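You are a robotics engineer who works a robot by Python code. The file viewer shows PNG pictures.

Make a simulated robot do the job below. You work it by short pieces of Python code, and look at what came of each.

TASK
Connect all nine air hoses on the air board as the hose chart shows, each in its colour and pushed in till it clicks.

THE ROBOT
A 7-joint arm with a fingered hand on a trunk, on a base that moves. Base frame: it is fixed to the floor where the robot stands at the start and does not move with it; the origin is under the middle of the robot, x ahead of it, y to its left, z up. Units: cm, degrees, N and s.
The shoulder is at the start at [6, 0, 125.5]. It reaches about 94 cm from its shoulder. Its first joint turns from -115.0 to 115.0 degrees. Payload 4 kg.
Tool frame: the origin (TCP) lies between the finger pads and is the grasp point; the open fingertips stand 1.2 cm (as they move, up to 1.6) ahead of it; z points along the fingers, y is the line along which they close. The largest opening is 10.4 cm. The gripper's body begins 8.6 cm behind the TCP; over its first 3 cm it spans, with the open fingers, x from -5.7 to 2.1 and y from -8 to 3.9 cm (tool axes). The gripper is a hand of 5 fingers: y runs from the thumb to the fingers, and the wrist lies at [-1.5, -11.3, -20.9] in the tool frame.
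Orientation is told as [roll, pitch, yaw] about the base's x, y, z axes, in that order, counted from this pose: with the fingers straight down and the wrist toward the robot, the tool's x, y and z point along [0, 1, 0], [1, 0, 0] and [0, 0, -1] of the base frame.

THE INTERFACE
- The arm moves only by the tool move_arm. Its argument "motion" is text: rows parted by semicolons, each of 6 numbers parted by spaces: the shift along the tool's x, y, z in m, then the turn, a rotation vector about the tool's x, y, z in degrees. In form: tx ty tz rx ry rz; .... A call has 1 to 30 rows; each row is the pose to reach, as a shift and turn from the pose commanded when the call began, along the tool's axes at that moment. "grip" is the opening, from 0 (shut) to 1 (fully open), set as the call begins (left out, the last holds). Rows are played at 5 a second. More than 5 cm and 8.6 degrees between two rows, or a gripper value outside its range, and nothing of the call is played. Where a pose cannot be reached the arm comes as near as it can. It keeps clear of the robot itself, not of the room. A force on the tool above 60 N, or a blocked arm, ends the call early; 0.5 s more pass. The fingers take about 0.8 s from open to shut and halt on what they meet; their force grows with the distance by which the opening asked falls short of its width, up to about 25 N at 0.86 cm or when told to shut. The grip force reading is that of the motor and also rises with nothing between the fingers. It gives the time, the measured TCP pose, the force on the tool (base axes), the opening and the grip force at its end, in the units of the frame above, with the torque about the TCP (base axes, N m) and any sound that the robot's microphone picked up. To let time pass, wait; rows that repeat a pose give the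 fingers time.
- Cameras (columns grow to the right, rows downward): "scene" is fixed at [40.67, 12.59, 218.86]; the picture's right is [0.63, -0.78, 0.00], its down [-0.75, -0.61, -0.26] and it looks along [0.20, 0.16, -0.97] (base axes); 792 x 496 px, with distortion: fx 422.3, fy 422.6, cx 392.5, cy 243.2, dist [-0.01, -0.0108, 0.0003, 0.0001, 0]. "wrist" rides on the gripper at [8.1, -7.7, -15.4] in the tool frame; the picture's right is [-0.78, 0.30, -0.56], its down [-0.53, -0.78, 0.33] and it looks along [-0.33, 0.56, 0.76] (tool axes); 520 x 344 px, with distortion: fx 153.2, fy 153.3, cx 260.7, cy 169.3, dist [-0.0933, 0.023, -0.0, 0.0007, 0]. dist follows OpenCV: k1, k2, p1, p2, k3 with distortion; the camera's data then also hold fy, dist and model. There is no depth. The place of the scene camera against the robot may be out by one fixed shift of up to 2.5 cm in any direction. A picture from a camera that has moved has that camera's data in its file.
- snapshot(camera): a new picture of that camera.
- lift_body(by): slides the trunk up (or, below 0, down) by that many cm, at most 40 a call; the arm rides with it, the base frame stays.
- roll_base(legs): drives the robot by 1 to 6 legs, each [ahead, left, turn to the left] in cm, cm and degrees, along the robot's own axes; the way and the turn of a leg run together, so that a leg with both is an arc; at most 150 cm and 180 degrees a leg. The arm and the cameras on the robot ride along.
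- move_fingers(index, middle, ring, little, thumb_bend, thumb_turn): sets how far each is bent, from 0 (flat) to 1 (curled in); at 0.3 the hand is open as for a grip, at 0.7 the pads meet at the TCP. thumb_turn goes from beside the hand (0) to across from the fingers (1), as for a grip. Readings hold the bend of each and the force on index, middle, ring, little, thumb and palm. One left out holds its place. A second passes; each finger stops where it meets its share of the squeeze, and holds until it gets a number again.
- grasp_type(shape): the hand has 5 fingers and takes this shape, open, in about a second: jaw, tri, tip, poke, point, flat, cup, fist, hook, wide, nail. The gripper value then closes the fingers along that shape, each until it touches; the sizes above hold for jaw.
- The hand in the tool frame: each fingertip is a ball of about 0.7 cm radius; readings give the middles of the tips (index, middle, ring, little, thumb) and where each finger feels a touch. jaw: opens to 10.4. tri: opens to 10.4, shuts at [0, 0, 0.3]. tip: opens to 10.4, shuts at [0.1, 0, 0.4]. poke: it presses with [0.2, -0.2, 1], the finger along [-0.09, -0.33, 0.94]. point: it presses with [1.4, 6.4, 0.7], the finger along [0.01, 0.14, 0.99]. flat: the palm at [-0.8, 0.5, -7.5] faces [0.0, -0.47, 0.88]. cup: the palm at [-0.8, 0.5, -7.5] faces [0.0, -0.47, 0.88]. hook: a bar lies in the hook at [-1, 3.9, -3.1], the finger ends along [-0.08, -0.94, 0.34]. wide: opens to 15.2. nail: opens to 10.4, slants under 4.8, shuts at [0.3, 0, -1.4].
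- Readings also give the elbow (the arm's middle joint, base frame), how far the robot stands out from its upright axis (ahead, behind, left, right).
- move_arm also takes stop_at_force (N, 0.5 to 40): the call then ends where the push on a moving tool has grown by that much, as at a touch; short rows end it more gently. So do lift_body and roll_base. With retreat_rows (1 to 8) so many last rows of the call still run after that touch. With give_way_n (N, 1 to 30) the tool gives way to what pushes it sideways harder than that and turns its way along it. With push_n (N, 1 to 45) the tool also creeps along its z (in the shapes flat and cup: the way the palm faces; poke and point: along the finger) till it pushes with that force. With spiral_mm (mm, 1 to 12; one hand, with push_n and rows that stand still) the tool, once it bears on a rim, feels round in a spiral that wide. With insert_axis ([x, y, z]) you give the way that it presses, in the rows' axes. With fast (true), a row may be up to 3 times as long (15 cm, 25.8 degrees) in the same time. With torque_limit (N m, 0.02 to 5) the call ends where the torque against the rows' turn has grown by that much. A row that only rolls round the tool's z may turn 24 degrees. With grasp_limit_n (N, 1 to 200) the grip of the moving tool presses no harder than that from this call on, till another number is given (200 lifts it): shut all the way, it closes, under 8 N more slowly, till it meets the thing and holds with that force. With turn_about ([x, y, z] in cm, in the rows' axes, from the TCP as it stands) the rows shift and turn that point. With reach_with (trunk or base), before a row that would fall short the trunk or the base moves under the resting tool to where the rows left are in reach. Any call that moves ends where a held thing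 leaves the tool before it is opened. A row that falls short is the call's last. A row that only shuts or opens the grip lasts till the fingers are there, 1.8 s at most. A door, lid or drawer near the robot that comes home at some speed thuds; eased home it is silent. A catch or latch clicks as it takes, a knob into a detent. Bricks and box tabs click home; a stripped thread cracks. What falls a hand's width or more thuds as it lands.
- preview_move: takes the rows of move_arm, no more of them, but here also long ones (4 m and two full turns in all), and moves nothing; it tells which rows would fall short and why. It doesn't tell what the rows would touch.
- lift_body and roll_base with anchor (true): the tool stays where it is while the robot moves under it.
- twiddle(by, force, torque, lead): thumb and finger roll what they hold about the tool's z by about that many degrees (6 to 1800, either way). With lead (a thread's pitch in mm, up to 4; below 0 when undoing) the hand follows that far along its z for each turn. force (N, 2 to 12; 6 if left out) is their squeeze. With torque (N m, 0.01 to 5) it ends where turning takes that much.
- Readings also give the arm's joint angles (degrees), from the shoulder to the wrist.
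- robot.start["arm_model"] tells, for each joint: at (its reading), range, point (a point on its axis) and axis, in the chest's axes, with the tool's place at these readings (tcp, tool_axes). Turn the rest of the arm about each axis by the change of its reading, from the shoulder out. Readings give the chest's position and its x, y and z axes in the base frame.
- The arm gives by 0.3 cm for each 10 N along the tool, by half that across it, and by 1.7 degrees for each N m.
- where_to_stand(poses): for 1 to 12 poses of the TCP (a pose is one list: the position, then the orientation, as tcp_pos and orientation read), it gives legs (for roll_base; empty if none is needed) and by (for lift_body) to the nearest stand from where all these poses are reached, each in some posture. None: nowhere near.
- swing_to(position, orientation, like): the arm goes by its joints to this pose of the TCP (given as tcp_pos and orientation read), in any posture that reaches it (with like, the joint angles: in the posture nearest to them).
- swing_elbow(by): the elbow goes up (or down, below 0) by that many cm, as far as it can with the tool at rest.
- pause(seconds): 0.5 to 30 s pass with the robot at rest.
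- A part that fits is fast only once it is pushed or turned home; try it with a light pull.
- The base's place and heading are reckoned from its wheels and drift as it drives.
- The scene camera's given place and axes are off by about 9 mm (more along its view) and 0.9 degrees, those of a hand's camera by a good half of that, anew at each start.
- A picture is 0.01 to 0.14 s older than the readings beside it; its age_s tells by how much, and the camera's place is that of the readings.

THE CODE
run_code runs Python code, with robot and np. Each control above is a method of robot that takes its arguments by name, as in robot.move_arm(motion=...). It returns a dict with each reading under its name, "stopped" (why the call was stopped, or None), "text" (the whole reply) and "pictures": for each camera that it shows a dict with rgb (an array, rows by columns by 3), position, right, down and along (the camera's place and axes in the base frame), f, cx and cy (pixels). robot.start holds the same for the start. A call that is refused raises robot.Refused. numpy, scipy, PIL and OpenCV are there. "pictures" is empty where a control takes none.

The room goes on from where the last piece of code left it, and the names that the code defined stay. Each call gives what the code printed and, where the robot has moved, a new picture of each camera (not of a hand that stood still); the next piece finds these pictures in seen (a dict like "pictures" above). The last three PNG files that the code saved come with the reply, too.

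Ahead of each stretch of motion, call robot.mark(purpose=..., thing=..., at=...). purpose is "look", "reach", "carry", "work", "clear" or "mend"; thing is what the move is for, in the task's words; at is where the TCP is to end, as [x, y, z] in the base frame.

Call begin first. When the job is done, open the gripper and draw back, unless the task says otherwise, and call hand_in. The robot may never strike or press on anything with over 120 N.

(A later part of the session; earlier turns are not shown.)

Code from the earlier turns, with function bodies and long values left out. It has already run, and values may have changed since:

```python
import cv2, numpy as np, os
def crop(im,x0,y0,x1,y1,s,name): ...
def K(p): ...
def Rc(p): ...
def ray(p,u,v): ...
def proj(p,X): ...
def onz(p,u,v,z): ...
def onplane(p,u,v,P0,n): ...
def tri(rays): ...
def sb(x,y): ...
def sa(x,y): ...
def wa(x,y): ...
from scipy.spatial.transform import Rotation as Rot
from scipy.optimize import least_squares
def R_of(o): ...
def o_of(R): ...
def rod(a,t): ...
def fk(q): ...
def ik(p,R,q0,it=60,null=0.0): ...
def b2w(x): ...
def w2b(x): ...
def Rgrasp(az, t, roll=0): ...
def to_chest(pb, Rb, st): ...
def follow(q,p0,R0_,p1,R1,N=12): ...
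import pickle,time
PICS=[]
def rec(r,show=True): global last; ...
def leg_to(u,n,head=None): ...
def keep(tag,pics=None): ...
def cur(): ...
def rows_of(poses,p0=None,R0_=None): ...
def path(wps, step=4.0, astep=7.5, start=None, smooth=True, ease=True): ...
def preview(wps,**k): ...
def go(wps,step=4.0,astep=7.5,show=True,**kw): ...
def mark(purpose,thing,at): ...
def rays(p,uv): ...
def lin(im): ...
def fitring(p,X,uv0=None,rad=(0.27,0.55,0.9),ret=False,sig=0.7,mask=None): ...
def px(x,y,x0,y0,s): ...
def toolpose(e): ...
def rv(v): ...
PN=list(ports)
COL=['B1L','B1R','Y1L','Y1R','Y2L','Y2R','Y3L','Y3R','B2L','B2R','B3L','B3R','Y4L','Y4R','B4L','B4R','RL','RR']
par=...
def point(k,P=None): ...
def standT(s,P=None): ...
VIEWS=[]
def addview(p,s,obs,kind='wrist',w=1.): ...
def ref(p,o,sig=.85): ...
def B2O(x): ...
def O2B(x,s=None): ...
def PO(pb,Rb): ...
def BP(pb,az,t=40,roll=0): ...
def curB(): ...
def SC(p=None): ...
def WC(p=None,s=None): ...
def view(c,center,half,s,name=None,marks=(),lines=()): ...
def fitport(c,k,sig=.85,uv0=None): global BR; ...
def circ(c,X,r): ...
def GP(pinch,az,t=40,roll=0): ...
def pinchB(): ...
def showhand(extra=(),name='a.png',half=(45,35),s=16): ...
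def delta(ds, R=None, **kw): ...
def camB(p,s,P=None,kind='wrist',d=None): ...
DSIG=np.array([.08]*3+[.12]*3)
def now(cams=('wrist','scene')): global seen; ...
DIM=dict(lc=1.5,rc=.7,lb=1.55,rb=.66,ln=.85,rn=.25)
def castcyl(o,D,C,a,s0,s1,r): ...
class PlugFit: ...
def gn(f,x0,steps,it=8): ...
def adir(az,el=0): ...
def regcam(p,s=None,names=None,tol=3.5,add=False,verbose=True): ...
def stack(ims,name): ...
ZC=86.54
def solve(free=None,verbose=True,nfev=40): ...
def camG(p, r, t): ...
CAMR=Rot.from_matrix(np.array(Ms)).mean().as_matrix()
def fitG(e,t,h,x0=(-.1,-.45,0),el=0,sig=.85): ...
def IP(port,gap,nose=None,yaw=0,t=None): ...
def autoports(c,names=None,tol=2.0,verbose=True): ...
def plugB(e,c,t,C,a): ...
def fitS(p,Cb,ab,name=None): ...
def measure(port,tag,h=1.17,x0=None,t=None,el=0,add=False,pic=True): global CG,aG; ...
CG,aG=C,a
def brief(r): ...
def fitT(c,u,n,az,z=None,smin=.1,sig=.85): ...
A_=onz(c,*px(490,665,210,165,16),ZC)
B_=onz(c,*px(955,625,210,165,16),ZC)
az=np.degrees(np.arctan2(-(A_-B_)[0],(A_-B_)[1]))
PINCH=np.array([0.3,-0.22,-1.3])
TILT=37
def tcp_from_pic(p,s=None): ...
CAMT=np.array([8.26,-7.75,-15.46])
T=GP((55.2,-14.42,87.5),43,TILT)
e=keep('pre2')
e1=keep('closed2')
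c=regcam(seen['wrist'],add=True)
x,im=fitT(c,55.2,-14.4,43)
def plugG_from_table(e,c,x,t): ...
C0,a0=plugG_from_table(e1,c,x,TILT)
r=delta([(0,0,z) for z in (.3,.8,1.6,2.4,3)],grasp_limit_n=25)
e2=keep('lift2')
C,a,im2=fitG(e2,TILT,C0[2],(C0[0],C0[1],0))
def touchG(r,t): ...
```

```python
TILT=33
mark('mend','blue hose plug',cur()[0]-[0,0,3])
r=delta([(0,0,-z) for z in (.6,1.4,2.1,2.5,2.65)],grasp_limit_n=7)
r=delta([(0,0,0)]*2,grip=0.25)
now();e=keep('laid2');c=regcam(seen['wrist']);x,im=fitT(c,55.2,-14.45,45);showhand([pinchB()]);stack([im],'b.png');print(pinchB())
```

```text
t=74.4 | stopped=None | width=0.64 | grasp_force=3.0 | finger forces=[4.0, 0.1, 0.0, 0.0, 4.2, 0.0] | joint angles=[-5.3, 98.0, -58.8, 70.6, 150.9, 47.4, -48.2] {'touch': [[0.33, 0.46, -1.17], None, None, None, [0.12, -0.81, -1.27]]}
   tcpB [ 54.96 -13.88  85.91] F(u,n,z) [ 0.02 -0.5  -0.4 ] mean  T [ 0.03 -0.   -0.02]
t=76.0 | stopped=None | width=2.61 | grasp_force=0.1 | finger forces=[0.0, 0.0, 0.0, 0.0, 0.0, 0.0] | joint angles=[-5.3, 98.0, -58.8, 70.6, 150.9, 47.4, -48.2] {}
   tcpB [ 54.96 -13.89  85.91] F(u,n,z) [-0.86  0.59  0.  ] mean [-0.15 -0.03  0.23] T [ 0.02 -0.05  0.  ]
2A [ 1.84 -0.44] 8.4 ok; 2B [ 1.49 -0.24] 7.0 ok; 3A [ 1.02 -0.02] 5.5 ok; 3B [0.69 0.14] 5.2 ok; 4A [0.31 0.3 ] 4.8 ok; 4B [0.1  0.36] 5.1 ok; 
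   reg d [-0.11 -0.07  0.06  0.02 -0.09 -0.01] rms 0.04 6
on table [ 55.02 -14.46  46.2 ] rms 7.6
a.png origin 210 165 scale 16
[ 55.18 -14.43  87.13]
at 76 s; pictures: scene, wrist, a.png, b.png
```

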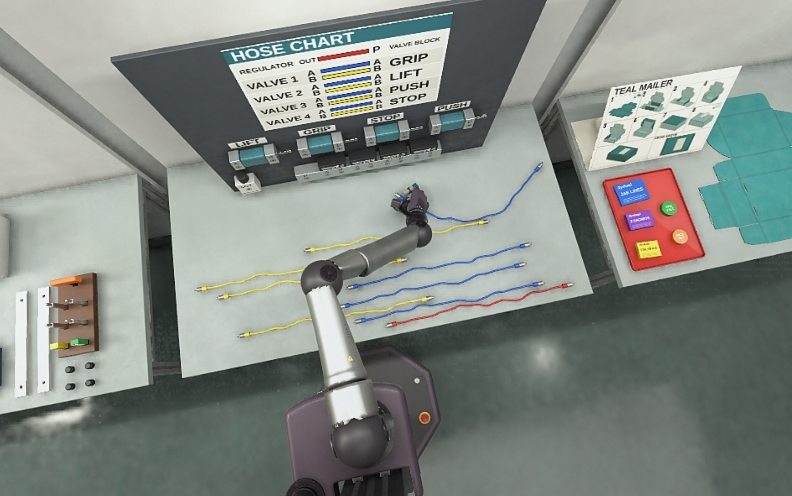

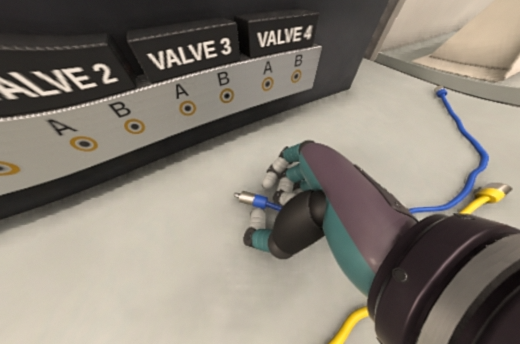

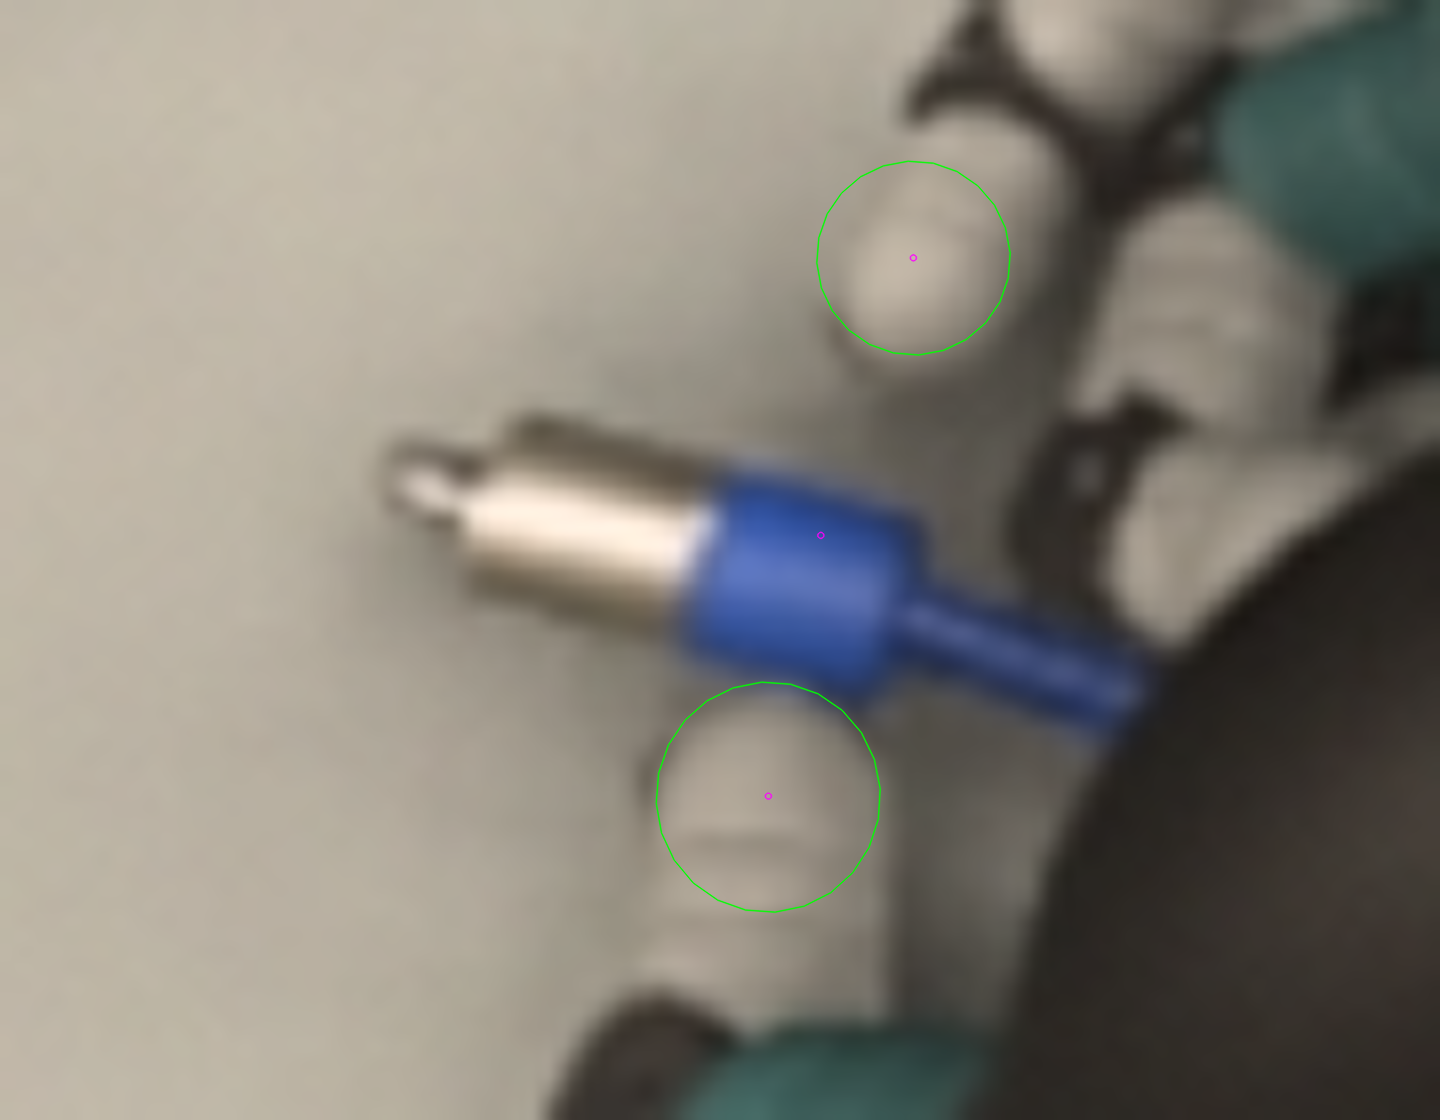

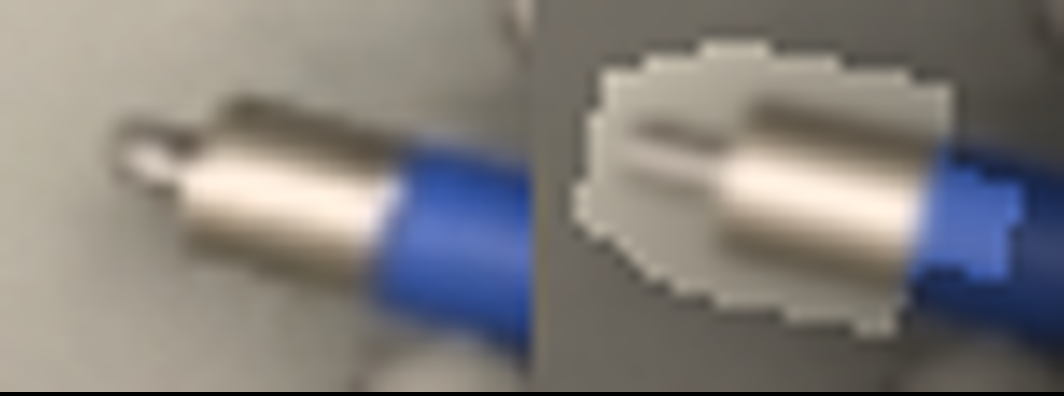

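```python
TILT=32
def truepose(p,c):
    # TCP pose in the board frame from a registered wrist picture
    Rn=Rc(c)@rv(par['wr']).T; o=c['position']-Rn@par['wp']; R=Rn@CAMR.T
    return o-R@CAMT,R
def rel_rows(pT,RT,pose,n,**kw):
    # rows (board axes) that take the true pose to the target in n steps
    d=np.r_[pT-pose[0],np.degrees(Rot.from_matrix(RT@pose[1].T).as_rotvec())]
    return [d*(i+1)/n for i in range(n)]
pose=truepose(seen['wrist'],c);R=Rgrasp(x[2],TILT);pT=np.array([x[0],x[1],ZC+.25])-R@PINCH
ds=rel_rows(pT,R,pose,3);print(ds[-1])
mark('mend','blue hose plug',B2O(pT))
r=delta(ds+[ds[-1]-[0,0,.12,0,0,0]]*3,push_n=3,axis=(0,0,-1));print(r['fingertips'])
r=delta([(0,0,0)]*3,push_n=3,axis=(0,0,-1),grip=0.0,grasp_limit_n=7);print(r['fingertips'],touchG(r,TILT))
now();e1=keep('closed3');c=regcam(seen['wrist'],add=True);x,im=fitT(c,*x)
C0,a0=plugG_from_table(e1,c,x,TILT)
mark('carry','blue hose plug',cur()[0]+[0,0,3])
r=delta([(0,0,z) for z in (.3,.8,1.6,2.4,3)],grasp_limit_n=25);print(r['fingertips'],touchG(r,TILT))
now();e2=keep('lift3');C,a,im2=fitG(e2,TILT,C0[2],(C0[0],C0[1],0));stack([im,im2],'b.png');showhand([pinchB()])
```

```text
[-0.13  0.05 -0.44 -3.53 -3.75  3.21]
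t=77.5 | stopped=None | width=2.68 | grasp_force=0.0 | finger forces=[1.4, 0.1, 0.0, 0.1, 0.9, 0.0] | joint angles=[-5.7, 98.4, -60.5, 68.8, 145.5, 45.6, -47.5] {'touch': [[-0.38, 2.28, -0.81], None, None, None, [-0.26, -2.35, -0.82]]}
   tcpB [ 54.99 -13.94  85.45] F(u,n,z) [ 0.55 -0.2   2.3 ] mean [ 0.22 -1.5   4.81] T [-0.02 -0.03 -0.04]
[[0.17, 2.07, -1.38], [-0.72, -0.37, -4.68], [-2.54, -0.74, -5.48], [-3.52, -0.85, -6.23], [0.21, -2.08, -1.54]]
t=78.7 | stopped=None | width=0.9 | grasp_force=5.6 | finger forces=[5.9, 0.0, 0.0, 0.0, 4.7, 0.1] | joint angles=[-5.7, 98.3, -60.4, 68.8, 145.6, 45.6, -47.5] {'touch': [[0.23, 0.85, -1.14], None, None, None, [0.21, -0.81, -1.43]]}
   tcpB [ 54.9  -13.89  85.39] F(u,n,z) [1.36 0.71 3.  ] mean [0.28 0.13 2.45] T [-0.02  0.01 -0.02]
[[0.29, 1.02, -1.37], [-0.89, -0.42, -4.81], [-2.5, -0.73, -5.63], [-3.52, -0.85, -6.23], [0.31, -1.41, -1.48]] [ 0.02 -0.49  1.21]
2A [ 1.57 -0.49] 10.2 REJ; 2B [ 1.44 -0.23] 8.1 ok; 3A [1.04 0.1 ] 6.7 ok; 3B [0.7 0.2] 5.7 ok; 4A [0.3 0.4] 5.1 ok; 4B [0.03 0.55] 5.2 ok; 
   reg d [-0.11 -0.07  0.06  0.01 -0.14  0.03] rms 0.03 5
on table [ 54.9  -14.38  46.99] rms 7.3
in hand from table [-0.23 -0.31  1.1 ] [-0.01  1.    0.  ]
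t=80.2 | stopped=None | width=0.71 | grasp_force=11.1 | finger forces=[10.4, 0.0, 0.1, 0.1, 10.7, 0.1] | joint angles=[-6.6, 94.8, -60.9, 72.0, 142.6, 47.0, -46.4] {'touch': [[0.29, 0.55, -1.27], None, None, None, [0.29, -0.83, -1.39]]}
   tcpB [ 54.88 -13.97  88.27] F(u,n,z) [-0.97  0.89 -0.5 ] mean  T [ 0.01 -0.01 -0.01]
[[0.34, 0.89, -1.32], [-0.76, -0.18, -5.83], [-2.45, -0.51, -6.47], [-3.69, -0.62, -7.03], [0.26, -1.32, -1.48]] [-0.14 -0.46  1.28]
C [-0.23 -0.29  1.1 ] yaw 1.8 nose [-0.32  2.82  1.1 ] rms 6.8
a.png origin 210 165 scale 16
at 80 s; pictures: scene, wrist, b.png, a.png
```

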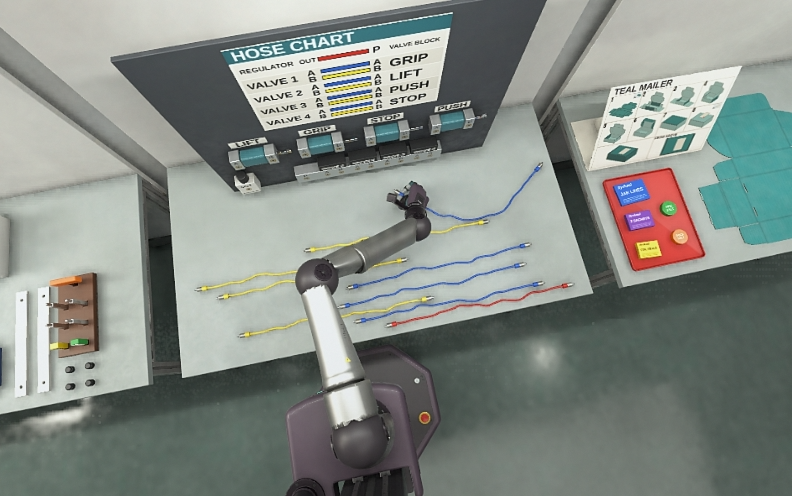

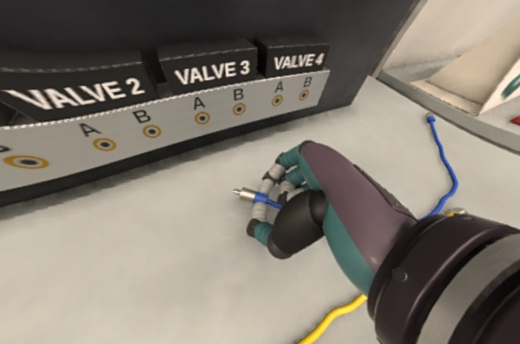

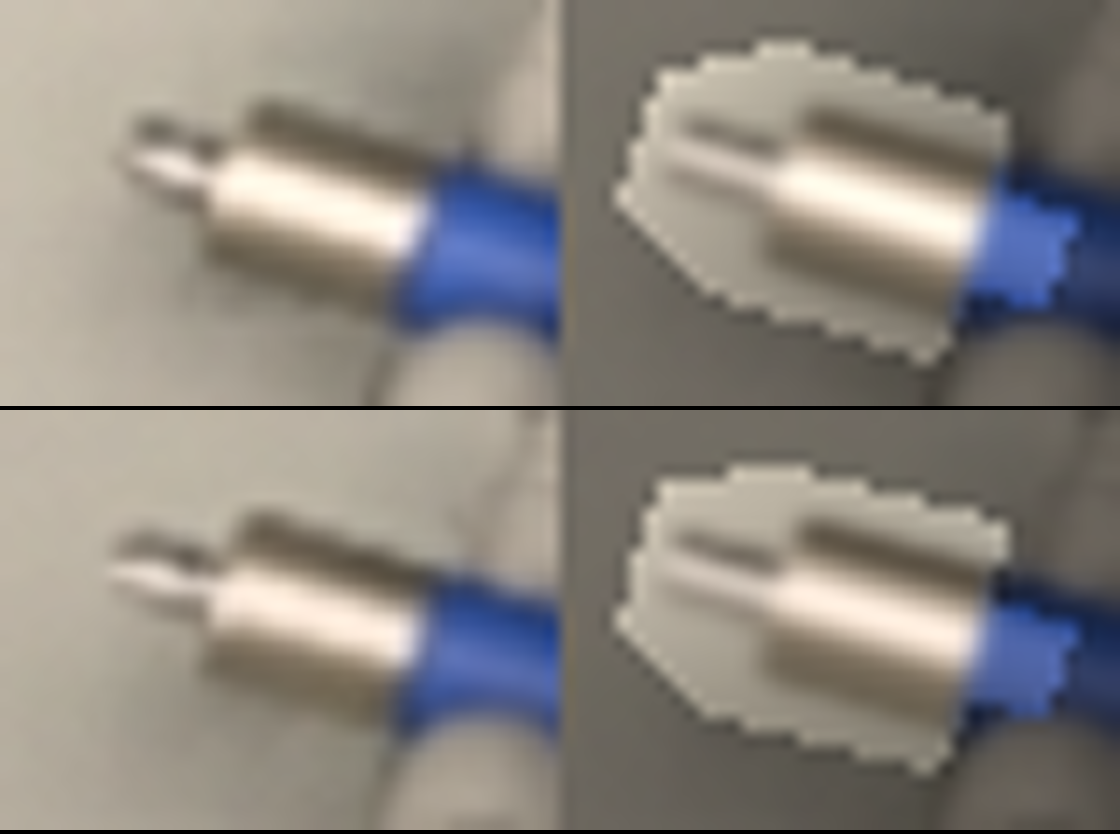

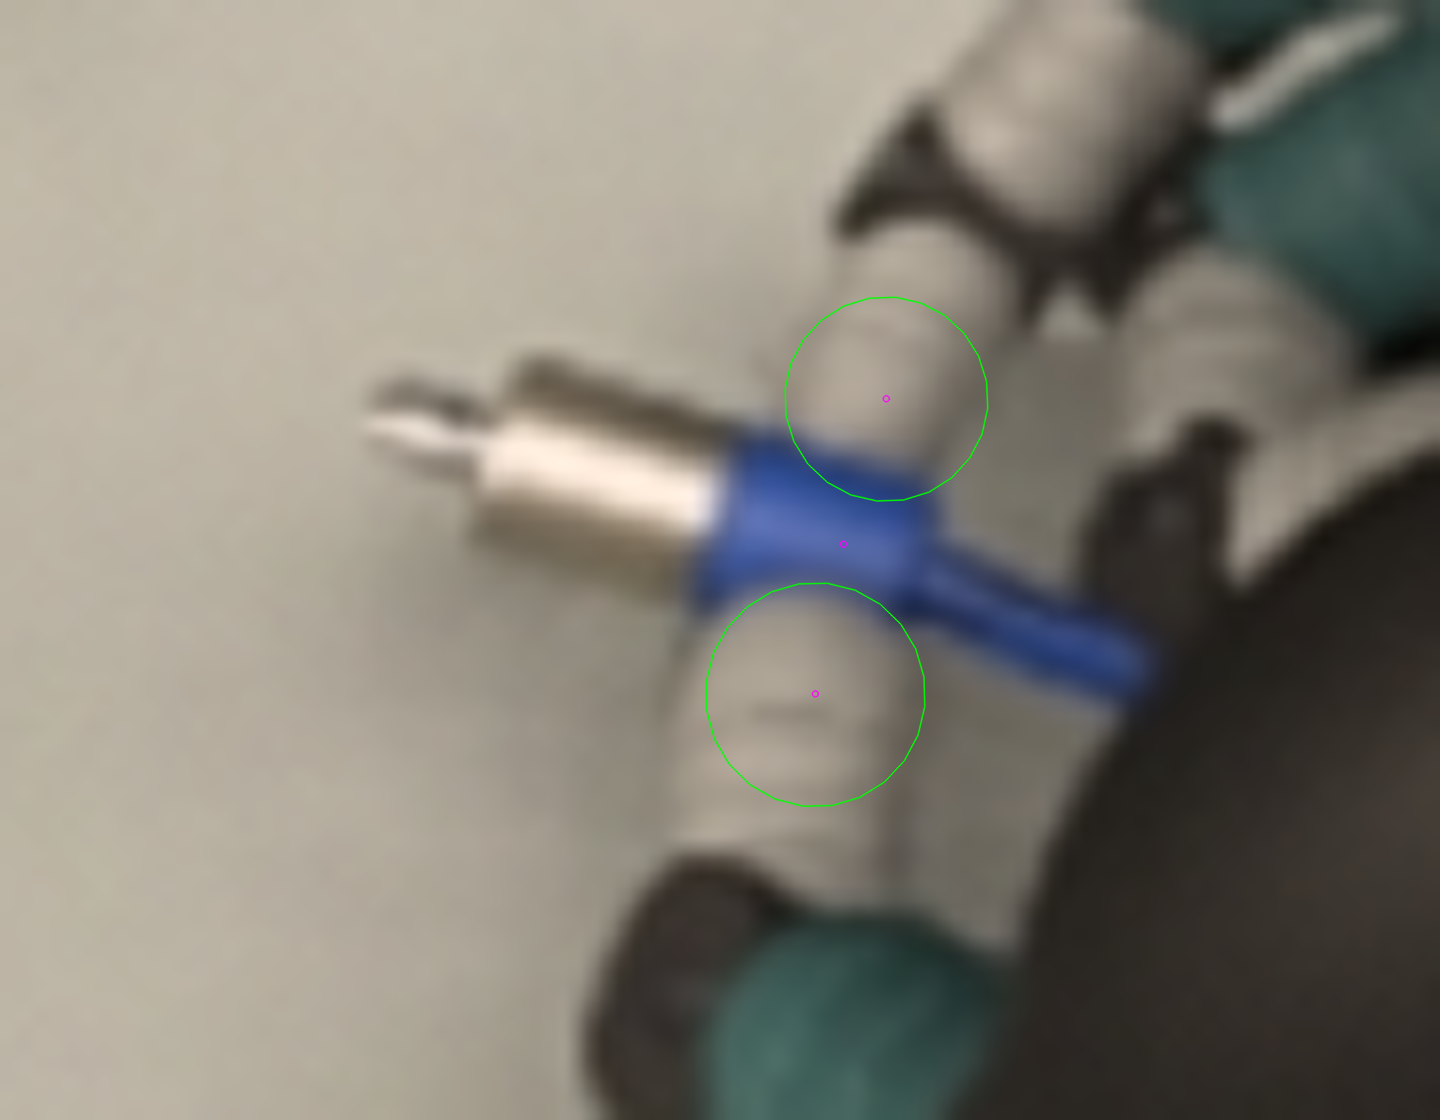

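```python
DIM.update(ln=.97,rn=.24)
AZ0={'Y1L':87,'Y2R':-88,'Y3R':-88,'B2L':92,'B3L':92,'B1L':94,'B4L':90,'RL':90,'Y4R':-88}
ims=[];t0=time.time()
for i,ks in [(3,['Y1L','Y2R','Y3R','B2L','B3L','B1L']),(4,['Y1L','Y2R']),(5,['Y1L','B1L']),(6,['Y1L','B1L']),(7,['Y1L']),(8,['Y1L']),(2,['B2L','B3L','Y2R','Y3R','Y1L','B1L'])]:
    V=VIEWS[i];c=camB(V['p'],V['s'],d=par['d%d'%i])
    for k in ks:
        P=point(k)
        try:
            print(i,k,P[:2],end=' ');x,im=fitT(c,P[0],P[1],AZ0[k],smin=-1.0)
        except Exception as ex: print('fail');continue
        V['obs'][k]=proj(c,[x[0],x[1],ZC])[0];V.setdefault('fine',set()).add(k);ims.append(cv2.resize(im,(500,220)))
while len(ims)%3: ims.append(ims[0]*0)
stack([np.hstack(ims[j:j+3]) for j in range(0,len(ims),3)],'a.png');print(time.time()-t0)
```

```text
3 Y1L [ 23.29 -26.13] on table [ 23.42 -26.21  87.74] rms 5.7
3 Y2R [ 43.47 -31.91] on table [ 43.45 -31.81 -91.52] rms 4.8
3 Y3R [ 49.95 -35.32] on table [ 49.93 -35.2  -89.64] rms 6.2
3 B2L [ 34.65 -40.55] on table [ 34.79 -40.56  92.2 ] rms 6.9
3 B3L [ 31.08 -46.01] on table [ 31.2  -45.97  91.82] rms 7.6
3 B1L [ 35.65 -21.32] on table [ 35.73 -21.52  92.27] rms 6.6
4 Y1L [ 23.29 -26.13] on table [ 23.5  -26.14  88.28] rms 6.0
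4 Y2R [ 43.47 -31.91] fail
5 Y1L [ 23.29 -26.13] on table [ 23.47 -26.15  88.2 ] rms 7.3
5 B1L [ 35.65 -21.32] on table [ 35.68 -21.44  93.32] rms 8.4
6 Y1L [ 23.29 -26.13] on table [ 23.56 -26.15  87.85] rms 7.1
6 B1L [ 35.65 -21.32] on table [ 35.7  -21.42  93.83] rms 7.3
7 Y1L [ 23.29 -26.13] on table [ 23.52 -26.16  88.41] rms 8.2
8 Y1L [ 23.29 -26.13] on table [ 23.51 -26.13  88.23] rms 8.7
2 B2L [ 34.65 -40.55] on table [ 34.76 -40.61  92.98] rms 6.6
2 B3L [ 31.08 -46.01] on table [ 31.24 -46.08  91.21] rms 5.4
2 Y2R [ 43.47 -31.91] on table [ 43.45 -32.04 -89.5 ] rms 4.2
2 Y3R [ 49.95 -35.32] on table [ 49.89 -35.32 -90.4 ] rms 4.2
2 Y1L [ 23.29 -26.13] on table [ 23.39 -26.29  87.27] rms 7.7
2 B1L [ 35.65 -21.32] on table [ 35.73 -21.61  89.7 ] rms 5.7
22.86804175376892
at 80 s; pictures: a.png
```

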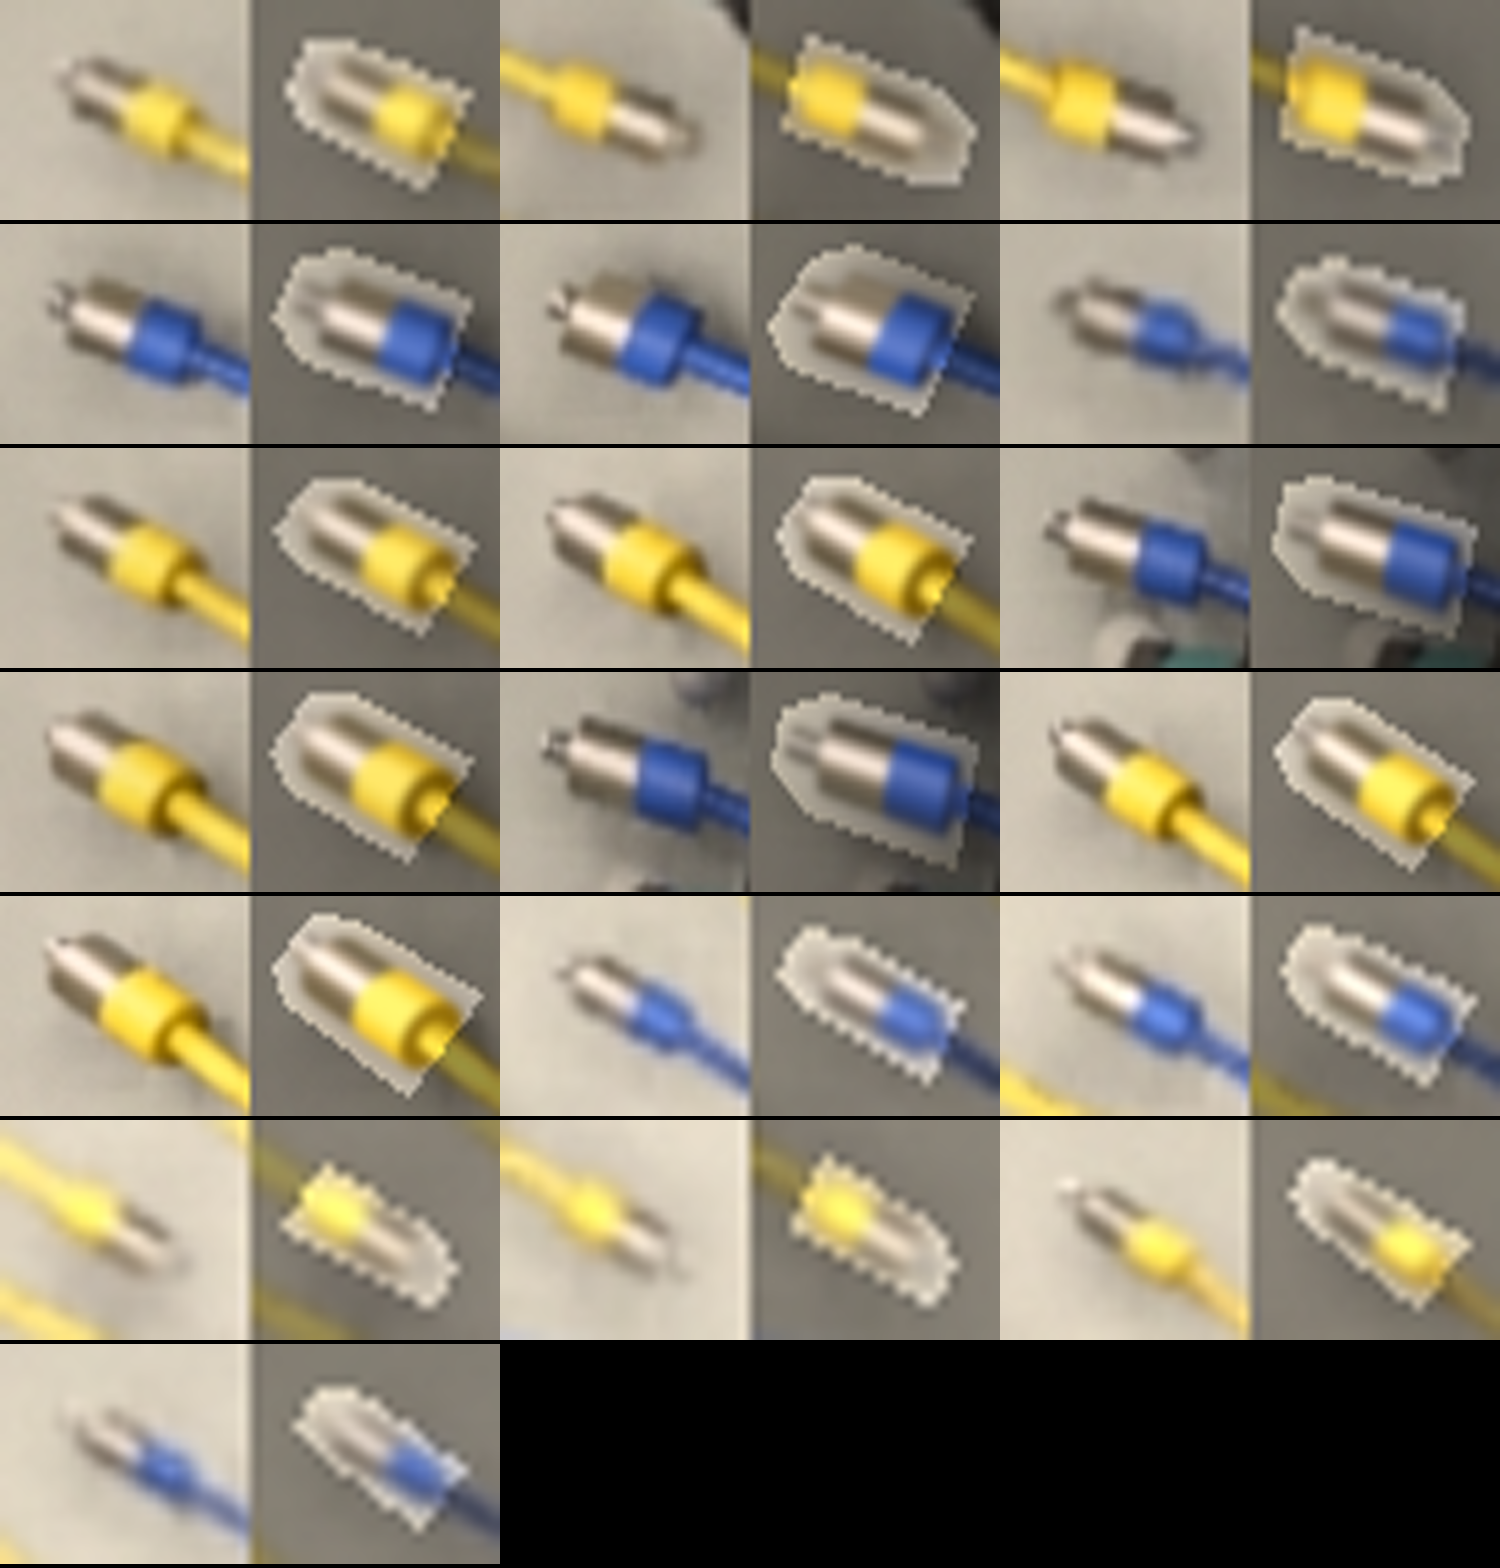

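```python
ZC=86.6
def solve(free=None,verbose=True,nfev=40):
    keys=free or list(par); sizes=[len(par[k]) for k in keys]; x0=np.concatenate([par[k] for k in keys])
    def unp(x):
        P=dict(par);i=0
        for k,n in zip(keys,sizes): P[k]=x[i:i+n];i+=n
        return P
    act=[i for i,V in enumerate(VIEWS) if free is None or 'd%d'%i in keys]
    def res(x,det=False):
        P=unp(x);r=[];D=[]
        for i in act:
            V=VIEWS[i]; c=camB(V['p'],V['s'],P,V['kind'],P.get('d%d'%i)); ks=list(V['obs'])
            if ks:
                e=proj(c,np.array([point(k,P) for k in ks]))-np.array([V['obs'][k] for k in ks]); D.append((i,ks,e))
                sg=np.array([(.07 if i>2 else .15) if k in PN else .15 if k in V.get('fine',()) else .5 for k in ks])/V['w']
                r.append((e/sg[:,None]).ravel())
            if V['kind']=='wrist': r.append(P['d%d'%i]/DSIG)
        r+= [P['wp']/np.array([.35,.35,.7]),P['wr']/.4,P['sp']/1.5,P['sr']/.7,P['fs']/.3]
        r+= [P[k]/np.array([3,3,3]) for k in P if k.startswith('st')]
        r.append(np.array([P['low'][0]+4.6,P['uP'][0]-25.87])/.02)
        r.append(np.array([P['zc'][0]-ZC])/.03)
        return D if det else np.concatenate(r)
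    s=least_squares(res,x0,loss='soft_l1',f_scale=2.,x_scale='jac',max_nfev=nfev); par.update(unp(s.x))
    if verbose:
        C=np.linalg.pinv(s.jac.T@s.jac);sd=np.sqrt(np.diag(C));i=0
        for k,n in zip(keys,sizes):
            if k not in COL and not k.startswith('d'): print(k,par[k],'+-',sd[i:i+n])
            i+=n
        if verbose>1:
            for i,ks,e in res(s.x,True): print(i,'rms',np.sqrt((e**2).mean()).round(2),'worst',ks[np.abs(e).max(1).argmax()],np.abs(e).max().round(2),par.get('d%d'%i))
VIEWS[11]['w']=.3
t0=time.time();solve(verbose=2);print(time.time()-t0)
c=regcam(e1['pics']['wrist']);x,im=fitT(c,*x);C0,a0=plugG_from_table(e1,c,x,TILT);C,a,im2=fitG(e2,TILT,C0[2],(C0[0],C0[1],0))
```

```text
wp [ 0.16 -0.16  1.1 ] +- [0.05 0.07 0.07]
wr [-0.18  0.77 -0.11] +- [0.07 0.09 0.13]
sp [-0.01  0.78  0.29] +- [0.23 0.36 0.28]
sr [-0.59  0.19  0.06] +- [0.15 0.1  0.04]
st0 [ 0.11  0.68 -0.37] +- [0.3  0.28 0.25]
st1 [ 0.24  0.65 -0.89] +- [0.07 0.09 0.15]
uP [25.87] +- [0.02]
v [32.69  4.41  9.73] +- [0.03 0.01 0.02]
c [ 9.56  9.8  19.01] +- [0.05 0.02 0.04]
low [-4.6 93.9] +- [0.02 0.07]
high [ -4.64 109.43] +- [0.05 0.07]
out [ 7.42 -4.69 93.96] +- [0.06 0.04 0.07]
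zc [86.59] +- [0.03]
fs [-0.16] +- [0.11]
0 rms 0.25 worst B2L 1.28 None
1 rms 0.19 worst RR 0.38 [ 0.    0.   -0.    0.02  0.03 -0.  ]
2 rms 0.18 worst 2B 0.44 [ 0.15 -0.05 -0.01 -0.01  0.01  0.05]
3 rms 0.1 worst B1L 0.37 [ 0.02 -0.01 -0.08 -0.07  0.01 -0.03]
4 rms 0.34 worst B1L 1.41 [-0.15  0.08 -0.06  0.04 -0.06  0.05]
5 rms 0.03 worst Y1L 0.07 [ 0.06 -0.02 -0.05  0.   -0.01  0.08]
6 rms 0.05 worst B1L 0.13 [-0.04 -0.05  0.09 -0.02 -0.02  0.07]
7 rms 0.03 worst Y1L 0.07 [0.03 0.05 0.12 0.04 0.   0.05]
8 rms 0.02 worst Y1L 0.05 [0.   0.01 0.07 0.03 0.03 0.03]
9 rms 0.03 worst 3B 0.07 [-0.08  0.07 -0.02  0.01  0.05 -0.04]
10 rms 0.04 worst 4A 0.1 [-0.05 -0.02 -0.03 -0.02  0.16 -0.08]
11 rms 0.15 worst 4B 0.24 [ 0.05  0.06 -0.03  0.03  0.02 -0.11]
12 rms 0.01 worst 4A 0.02 [ 0.03  0.03  0.02  0.02 -0.   -0.01]
13 rms 0.03 worst 2B 0.08 [ 0.06 -0.1   0.02 -0.02 -0.07 -0.14]
14 rms 0.02 worst 3A 0.05 [-0.09 -0.04  0.06  0.02 -0.09  0.02]
13.669870615005493
2A [ 1.65 -0.1 ] 10.2 REJ; 2B [1.39 0.08] 8.1 ok; 3A [0.98 0.31] 6.7 ok; 3B [0.66 0.34] 5.6 ok; 4A [0.33 0.46] 5.0 ok; 4B [0.11 0.55] 5.2 ok; 
   reg d [-0.09 -0.05  0.06  0.02 -0.08  0.03] rms 0.03 5

Python died in this piece (out of memory, or a crash in a library). The names are as they were before it; the robot is as its last call left it.
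at 80 s; pictures: none, as the robot has not moved
```

```python
ZC=86.6
def solve(free=None,verbose=True,nfev=40):
    keys=free or list(par); sizes=[len(par[k]) for k in keys]; x0=np.concatenate([par[k] for k in keys])
    def unp(x):
        P=dict(par);i=0
        for k,n in zip(keys,sizes): P[k]=x[i:i+n];i+=n
        return P
    act=[i for i,V in enumerate(VIEWS) if free is None or 'd%d'%i in keys]
    def res(x,det=False):
        P=unp(x);r=[];D=[]
        for i in act:
            V=VIEWS[i]; c=camB(V['p'],V['s'],P,V['kind'],P.get('d%d'%i)); ks=list(V['obs'])
            if ks:
                e=proj(c,np.array([point(k,P) for k in ks]))-np.array([V['obs'][k] for k in ks]); D.append((i,ks,e))
                sg=np.array([(.07 if i>2 else .15) if k in PN else .15 if k in V.get('fine',()) else .5 for k in ks])/V['w']
                r.append((e/sg[:,None]).ravel())
            if V['kind']=='wrist': r.append(P['d%d'%i]/DSIG)
        r+= [P['wp']/np.array([.35,.35,.7]),P['wr']/.4,P['sp']/1.5,P['sr']/.7,P['fs']/.3]
        r+= [P[k]/np.array([3,3,3]) for k in P if k.startswith('st')]
        r.append(np.array([P['low'][0]+4.6,P['uP'][0]-25.87])/.02)
        r.append(np.array([P['zc'][0]-ZC])/.03)
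        return D if det else np.concatenate(r)
    s=least_squares(res,x0,loss='soft_l1',f_scale=2.,x_scale='jac',max_nfev=nfev); par.update(unp(s.x))
    if verbose:
        C=np.linalg.pinv(s.jac.T@s.jac);sd=np.sqrt(np.diag(C));i=0
        for k,n in zip(keys,sizes):
            if k not in COL and not k.startswith('d'): print(k,par[k],'+-',sd[i:i+n])
            i+=n
        if verbose>1:
            for i,ks,e in res(s.x,True): print(i,'rms',np.sqrt((e**2).mean()).round(2),'worst',ks[np.abs(e).max(1).argmax()],np.abs(e).max().round(2),par.get('d%d'%i))
_init=PlugFit.__init__
def _safe(s,c,C,a,**k):
    d=(C-c['position'])@Rc(c);uv=proj(c,C)[0];H,W=c['rgb'].shape[:2]
    assert d[2]>6 and np.hypot(d[0],d[1])/d[2]<1.8 and 0<uv[0]<W and 0<uv[1]<H,'plug not in view'
    _init(s,c,C,a,**k)
PlugFit.__init__=_safe
VIEWS[11]['w']=.3;VIEWS[4]['obs'].pop('B1L')
solve()
c=regcam(e1['pics']['wrist']);x,im=fitT(c,54.9,-14.38,47);C0,a0=plugG_from_table(e1,c,x,TILT);C,a,im2=fitG(e2,TILT,C0[2],(C0[0],C0[1],0))
```

```text
wp [ 0.16 -0.16  1.11] +- [0.05 0.07 0.07]
wr [-0.18  0.77 -0.11] +- [0.07 0.09 0.13]
sp [-0.01  0.77  0.28] +- [0.23 0.36 0.28]
sr [-0.58  0.19  0.06] +- [0.15 0.1  0.04]
st0 [ 0.11  0.69 -0.37] +- [0.3  0.28 0.25]
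st1 [ 0.24  0.65 -0.89] +- [0.07 0.09 0.15]
uP [25.87] +- [0.02]
v [32.69  4.41  9.73] +- [0.03 0.01 0.02]
c [ 9.56  9.8  19.01] +- [0.05 0.02 0.04]
low [-4.6  93.89] +- [0.02 0.07]
high [ -4.64 109.42] +- [0.05 0.07]
out [ 7.42 -4.69 93.95] +- [0.06 0.04 0.07]
zc [86.59] +- [0.03]
fs [-0.15] +- [0.11]
2A [ 1.64 -0.1 ] 10.2 REJ; 2B [1.39 0.08] 8.1 ok; 3A [0.98 0.31] 6.7 ok; 3B [0.66 0.34] 5.6 ok; 4A [0.33 0.46] 5.0 ok; 4B [0.11 0.55] 5.2 ok; 
   reg d [-0.09 -0.05  0.06  0.02 -0.08  0.03] rms 0.03 5
on table [ 54.95 -14.32  46.83] rms 7.5
in hand from table [-0.17 -0.29  1.16] [-0.01  1.    0.  ]
C [-0.15 -0.26  1.16] yaw 2.1 nose [-0.26  2.84  1.16] rms 6.8
at 80 s; pictures: none, as the robot has not moved
```

```python
LN=DIM['lc']/2+DIM['lb']+DIM['ln'];print(LN)
def yaw_of(a): return float(np.degrees(np.arctan2(-a[0],a[1])))
def fitG(e,t,h,x0=(-.15,-.35,0),el=0,sig=.85,quiet=False):
    c=camG(e['pics']['wrist'],e['r'],t);x=np.array(x0,float)
    F=PlugFit(c,np.array([x[0],x[1],h]),adir(x[2],el),sig=sig,pad=.3)
    cand=[x+[du,dn,dy] for du in(-.15,0,.15) for dn in (-.25,0,.25) for dy in (-4,0,4)]
    x=min(cand,key=lambda x:(F.res(np.array([x[0],x[1],h]),adir(x[2],el))**2).sum())
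    for it in range(2):
        F=PlugFit(c,np.array([x[0],x[1],h]),adir(x[2],el),sig=sig,pad=.3)
        x,r,sd=gn(lambda x:F.res(np.array([x[0],x[1],h]),adir(x[2],el)),x,[.03,.03,1],it=5)
    C=np.array([x[0],x[1],h]);a=adir(x[2],el)
    print('in hand C',C,'yaw',x[2].round(1),'nose',C+a*LN,'rms',np.sqrt((r**2).mean()).round(1));return C,a,F.show(C,a)
def measure(port,tag,h=None,t=None,el=0,add=False,pic=True,reg=True):
    global CG,aG,CB,AB,CAM
    t=t or TILT;h=HG if h is None else h
    now();e=keep(tag);c=regcam(seen['wrist'],tol=5,add=add) if reg else WC();CAM=c
    CG,aG,im=fitG(e,t,h,(CG[0],CG[1],yaw_of(aG)),el)
    CB,AB=plugB(e,c,t,CG,aG);N=CB+LN*AB;d=point(port)-N
    print('nose',N,'yaw',round(yaw_of(AB),1),'pitch',np.degrees(AB[2]).round(1),'port-nose',d)
    if pic:
        P=point(port)
        v1=view(c,(245,192),(40,24),12,None,marks=list(proj(c,[P,N])),lines=[proj(c,[P,P-[0,1.,0]]),proj(c,[P-[0,5,0],P-[0,6,0]])])
        cs=SC();v2=view(cs,proj(cs,P)[0]+[0,6],(20,12),24,None,marks=list(proj(cs,[P,N])))
        stack([v1,v2,cv2.resize(im,(960,int(960*im.shape[0]/im.shape[1])))],'a.png')
    return d
HG=1.2;CG,aG=C,a;NOSE=np.array([C[0],C[1],HG])+LN*a
T=IP('4A',2.0,yaw=-2)
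mark('carry','blue hose plug to valve 4 port A',T[0])
r=go([BP((59.5,-12.5,92),15,32),T],step=3,astep=7)
d=measure('4A','pre4Ab',add=True)
```

```text
3.2300000000000004
t=82.6 | stopped=None | width=0.71 | grasp_force=11.0 | finger forces=[10.5, 0.1, 0.0, 0.0, 10.7, 0.1] | joint angles=[14.5, 75.8, -6.5, 57.7, 109.4, -25.2, -30.5] {'touch': [[0.49, 0.43, -1.19], None, None, None, [0.41, -0.82, -1.28]]}
   tcpB [62.09 -9.55 92.76] F(u,n,z) [ 0.11 -0.3  -0.7 ] mean  T [-0.02  0.02  0.  ]
   miss [0.06 0.02 0.07] 0.15
3A [2.31 0.39] 6.1 ok; 3B [1.73 0.47] 7.1 ok; 4A [1.23 0.63] 5.6 ok; 4B [0.84 0.33] 8.6 ok; 
   reg d [-0.01  0.13  0.07  0.08  0.09 -0.19] rms 0.07 4
in hand C [-0.22 -0.3   1.2 ] yaw 2.2 nose [-0.34  2.93  1.2 ] rms 7.9
nose [61.79 -6.6  93.95] yaw 0.0 pitch 0.2 port-nose [ 0.08  2.   -0.06]
at 83 s; pictures: scene, wrist, a.png
```

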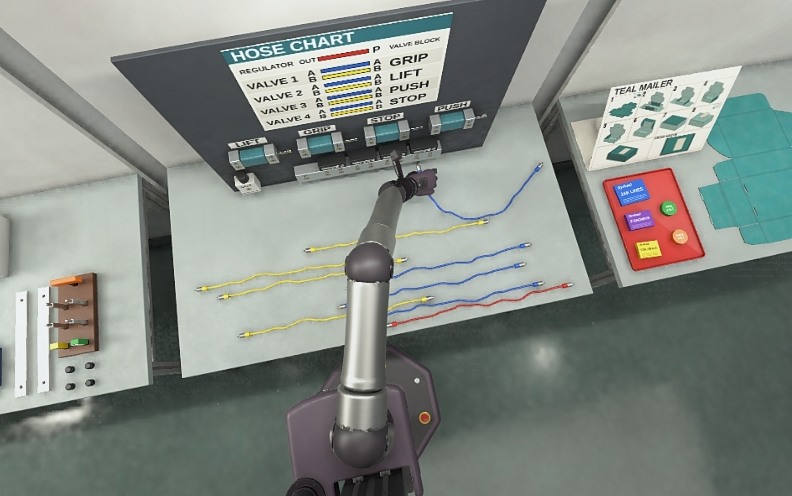

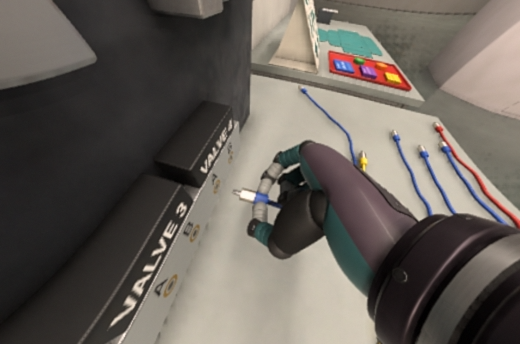

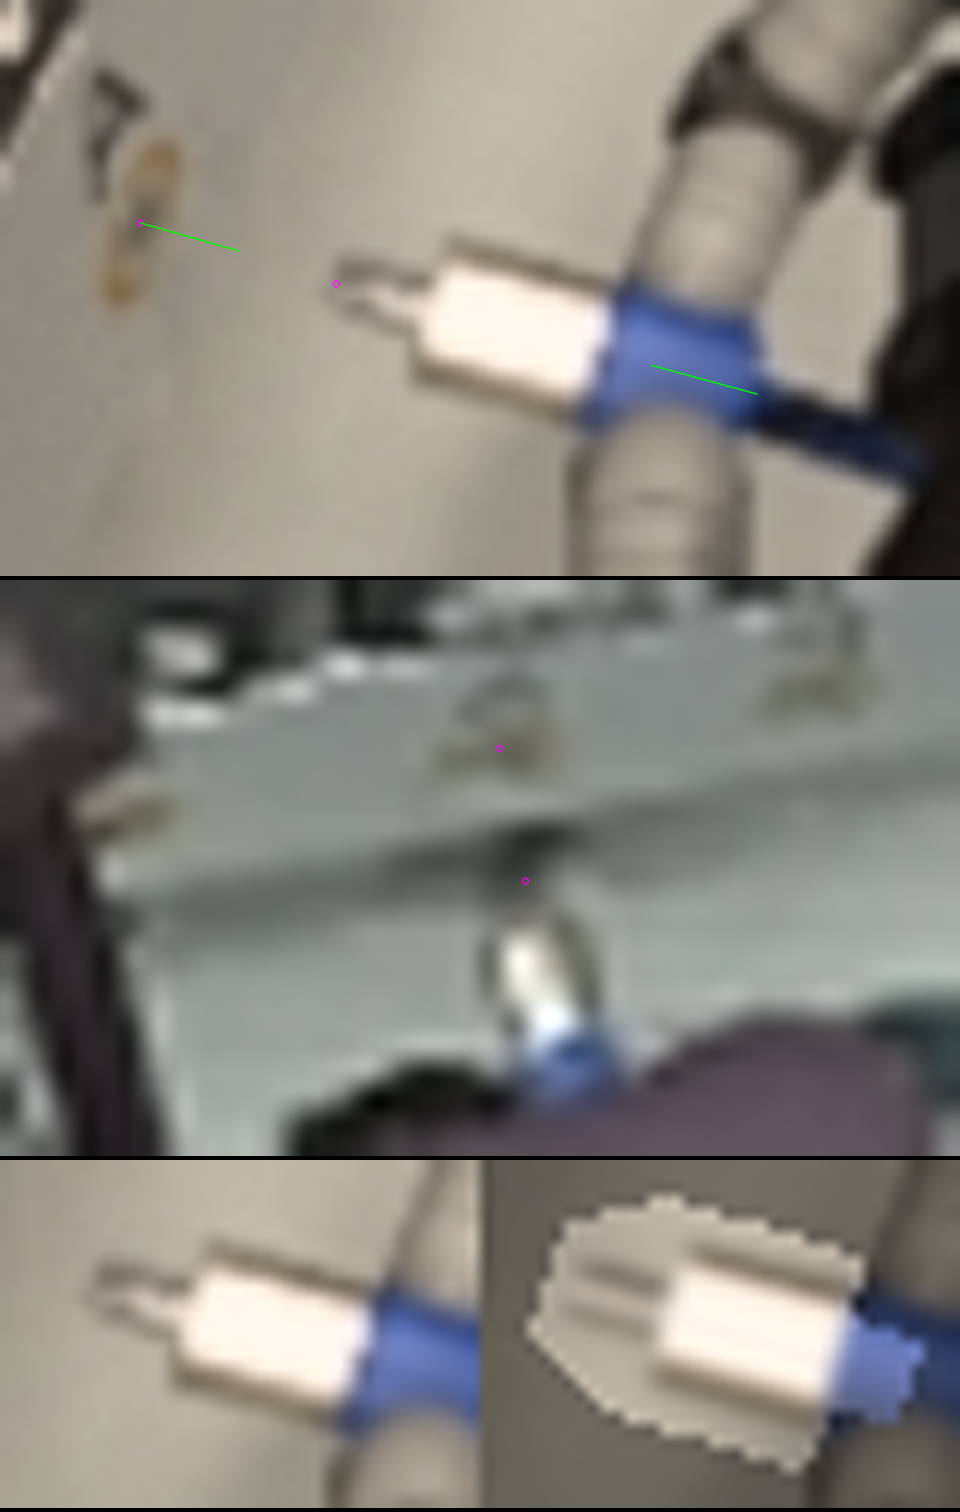

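```python
mark('work','blue hose plug into valve 4 port A',IP('4A',-.97,yaw=-2)[0])
ys=[.45,.9,1.35,1.7]+list(np.arange(1.9,3.4,.13))
r=delta([(.05*min(1,y),y,-.06*min(1,y)) for y in ys],stop_at_force=5)
d=measure('4A','in4A',reg=False)
```

```text
t=85.4 | stopped=stopped in row 12: the force on the tool changed by as much as was ask | width=0.58 | grasp_force=24.0 | finger forces=[20.4, 0.0, 0.1, 0.0, 20.4, 0.0] | joint angles=[16.3, 79.2, -2.1, 50.0, 111.9, -28.8, -37.3] {'touch': [[0.46, 0.43, -1.08], None, None, None, [0.41, -0.79, -1.21]]}
   tcpB [62.16 -7.07 92.55] F(u,n,z) [-0.27  0.81 -0.8 ] mean  T [-0.05 -0.03  0.02]
in hand C [-0.14 -0.37  1.2 ] yaw -1.5 nose [-0.06  2.85  1.2 ] rms 11.6
nose [62.14 -4.39 93.79] yaw -3.5 pitch 0.1 port-nose [-0.27 -0.21  0.11]
at 85 s; pictures: scene, wrist, a.png
```

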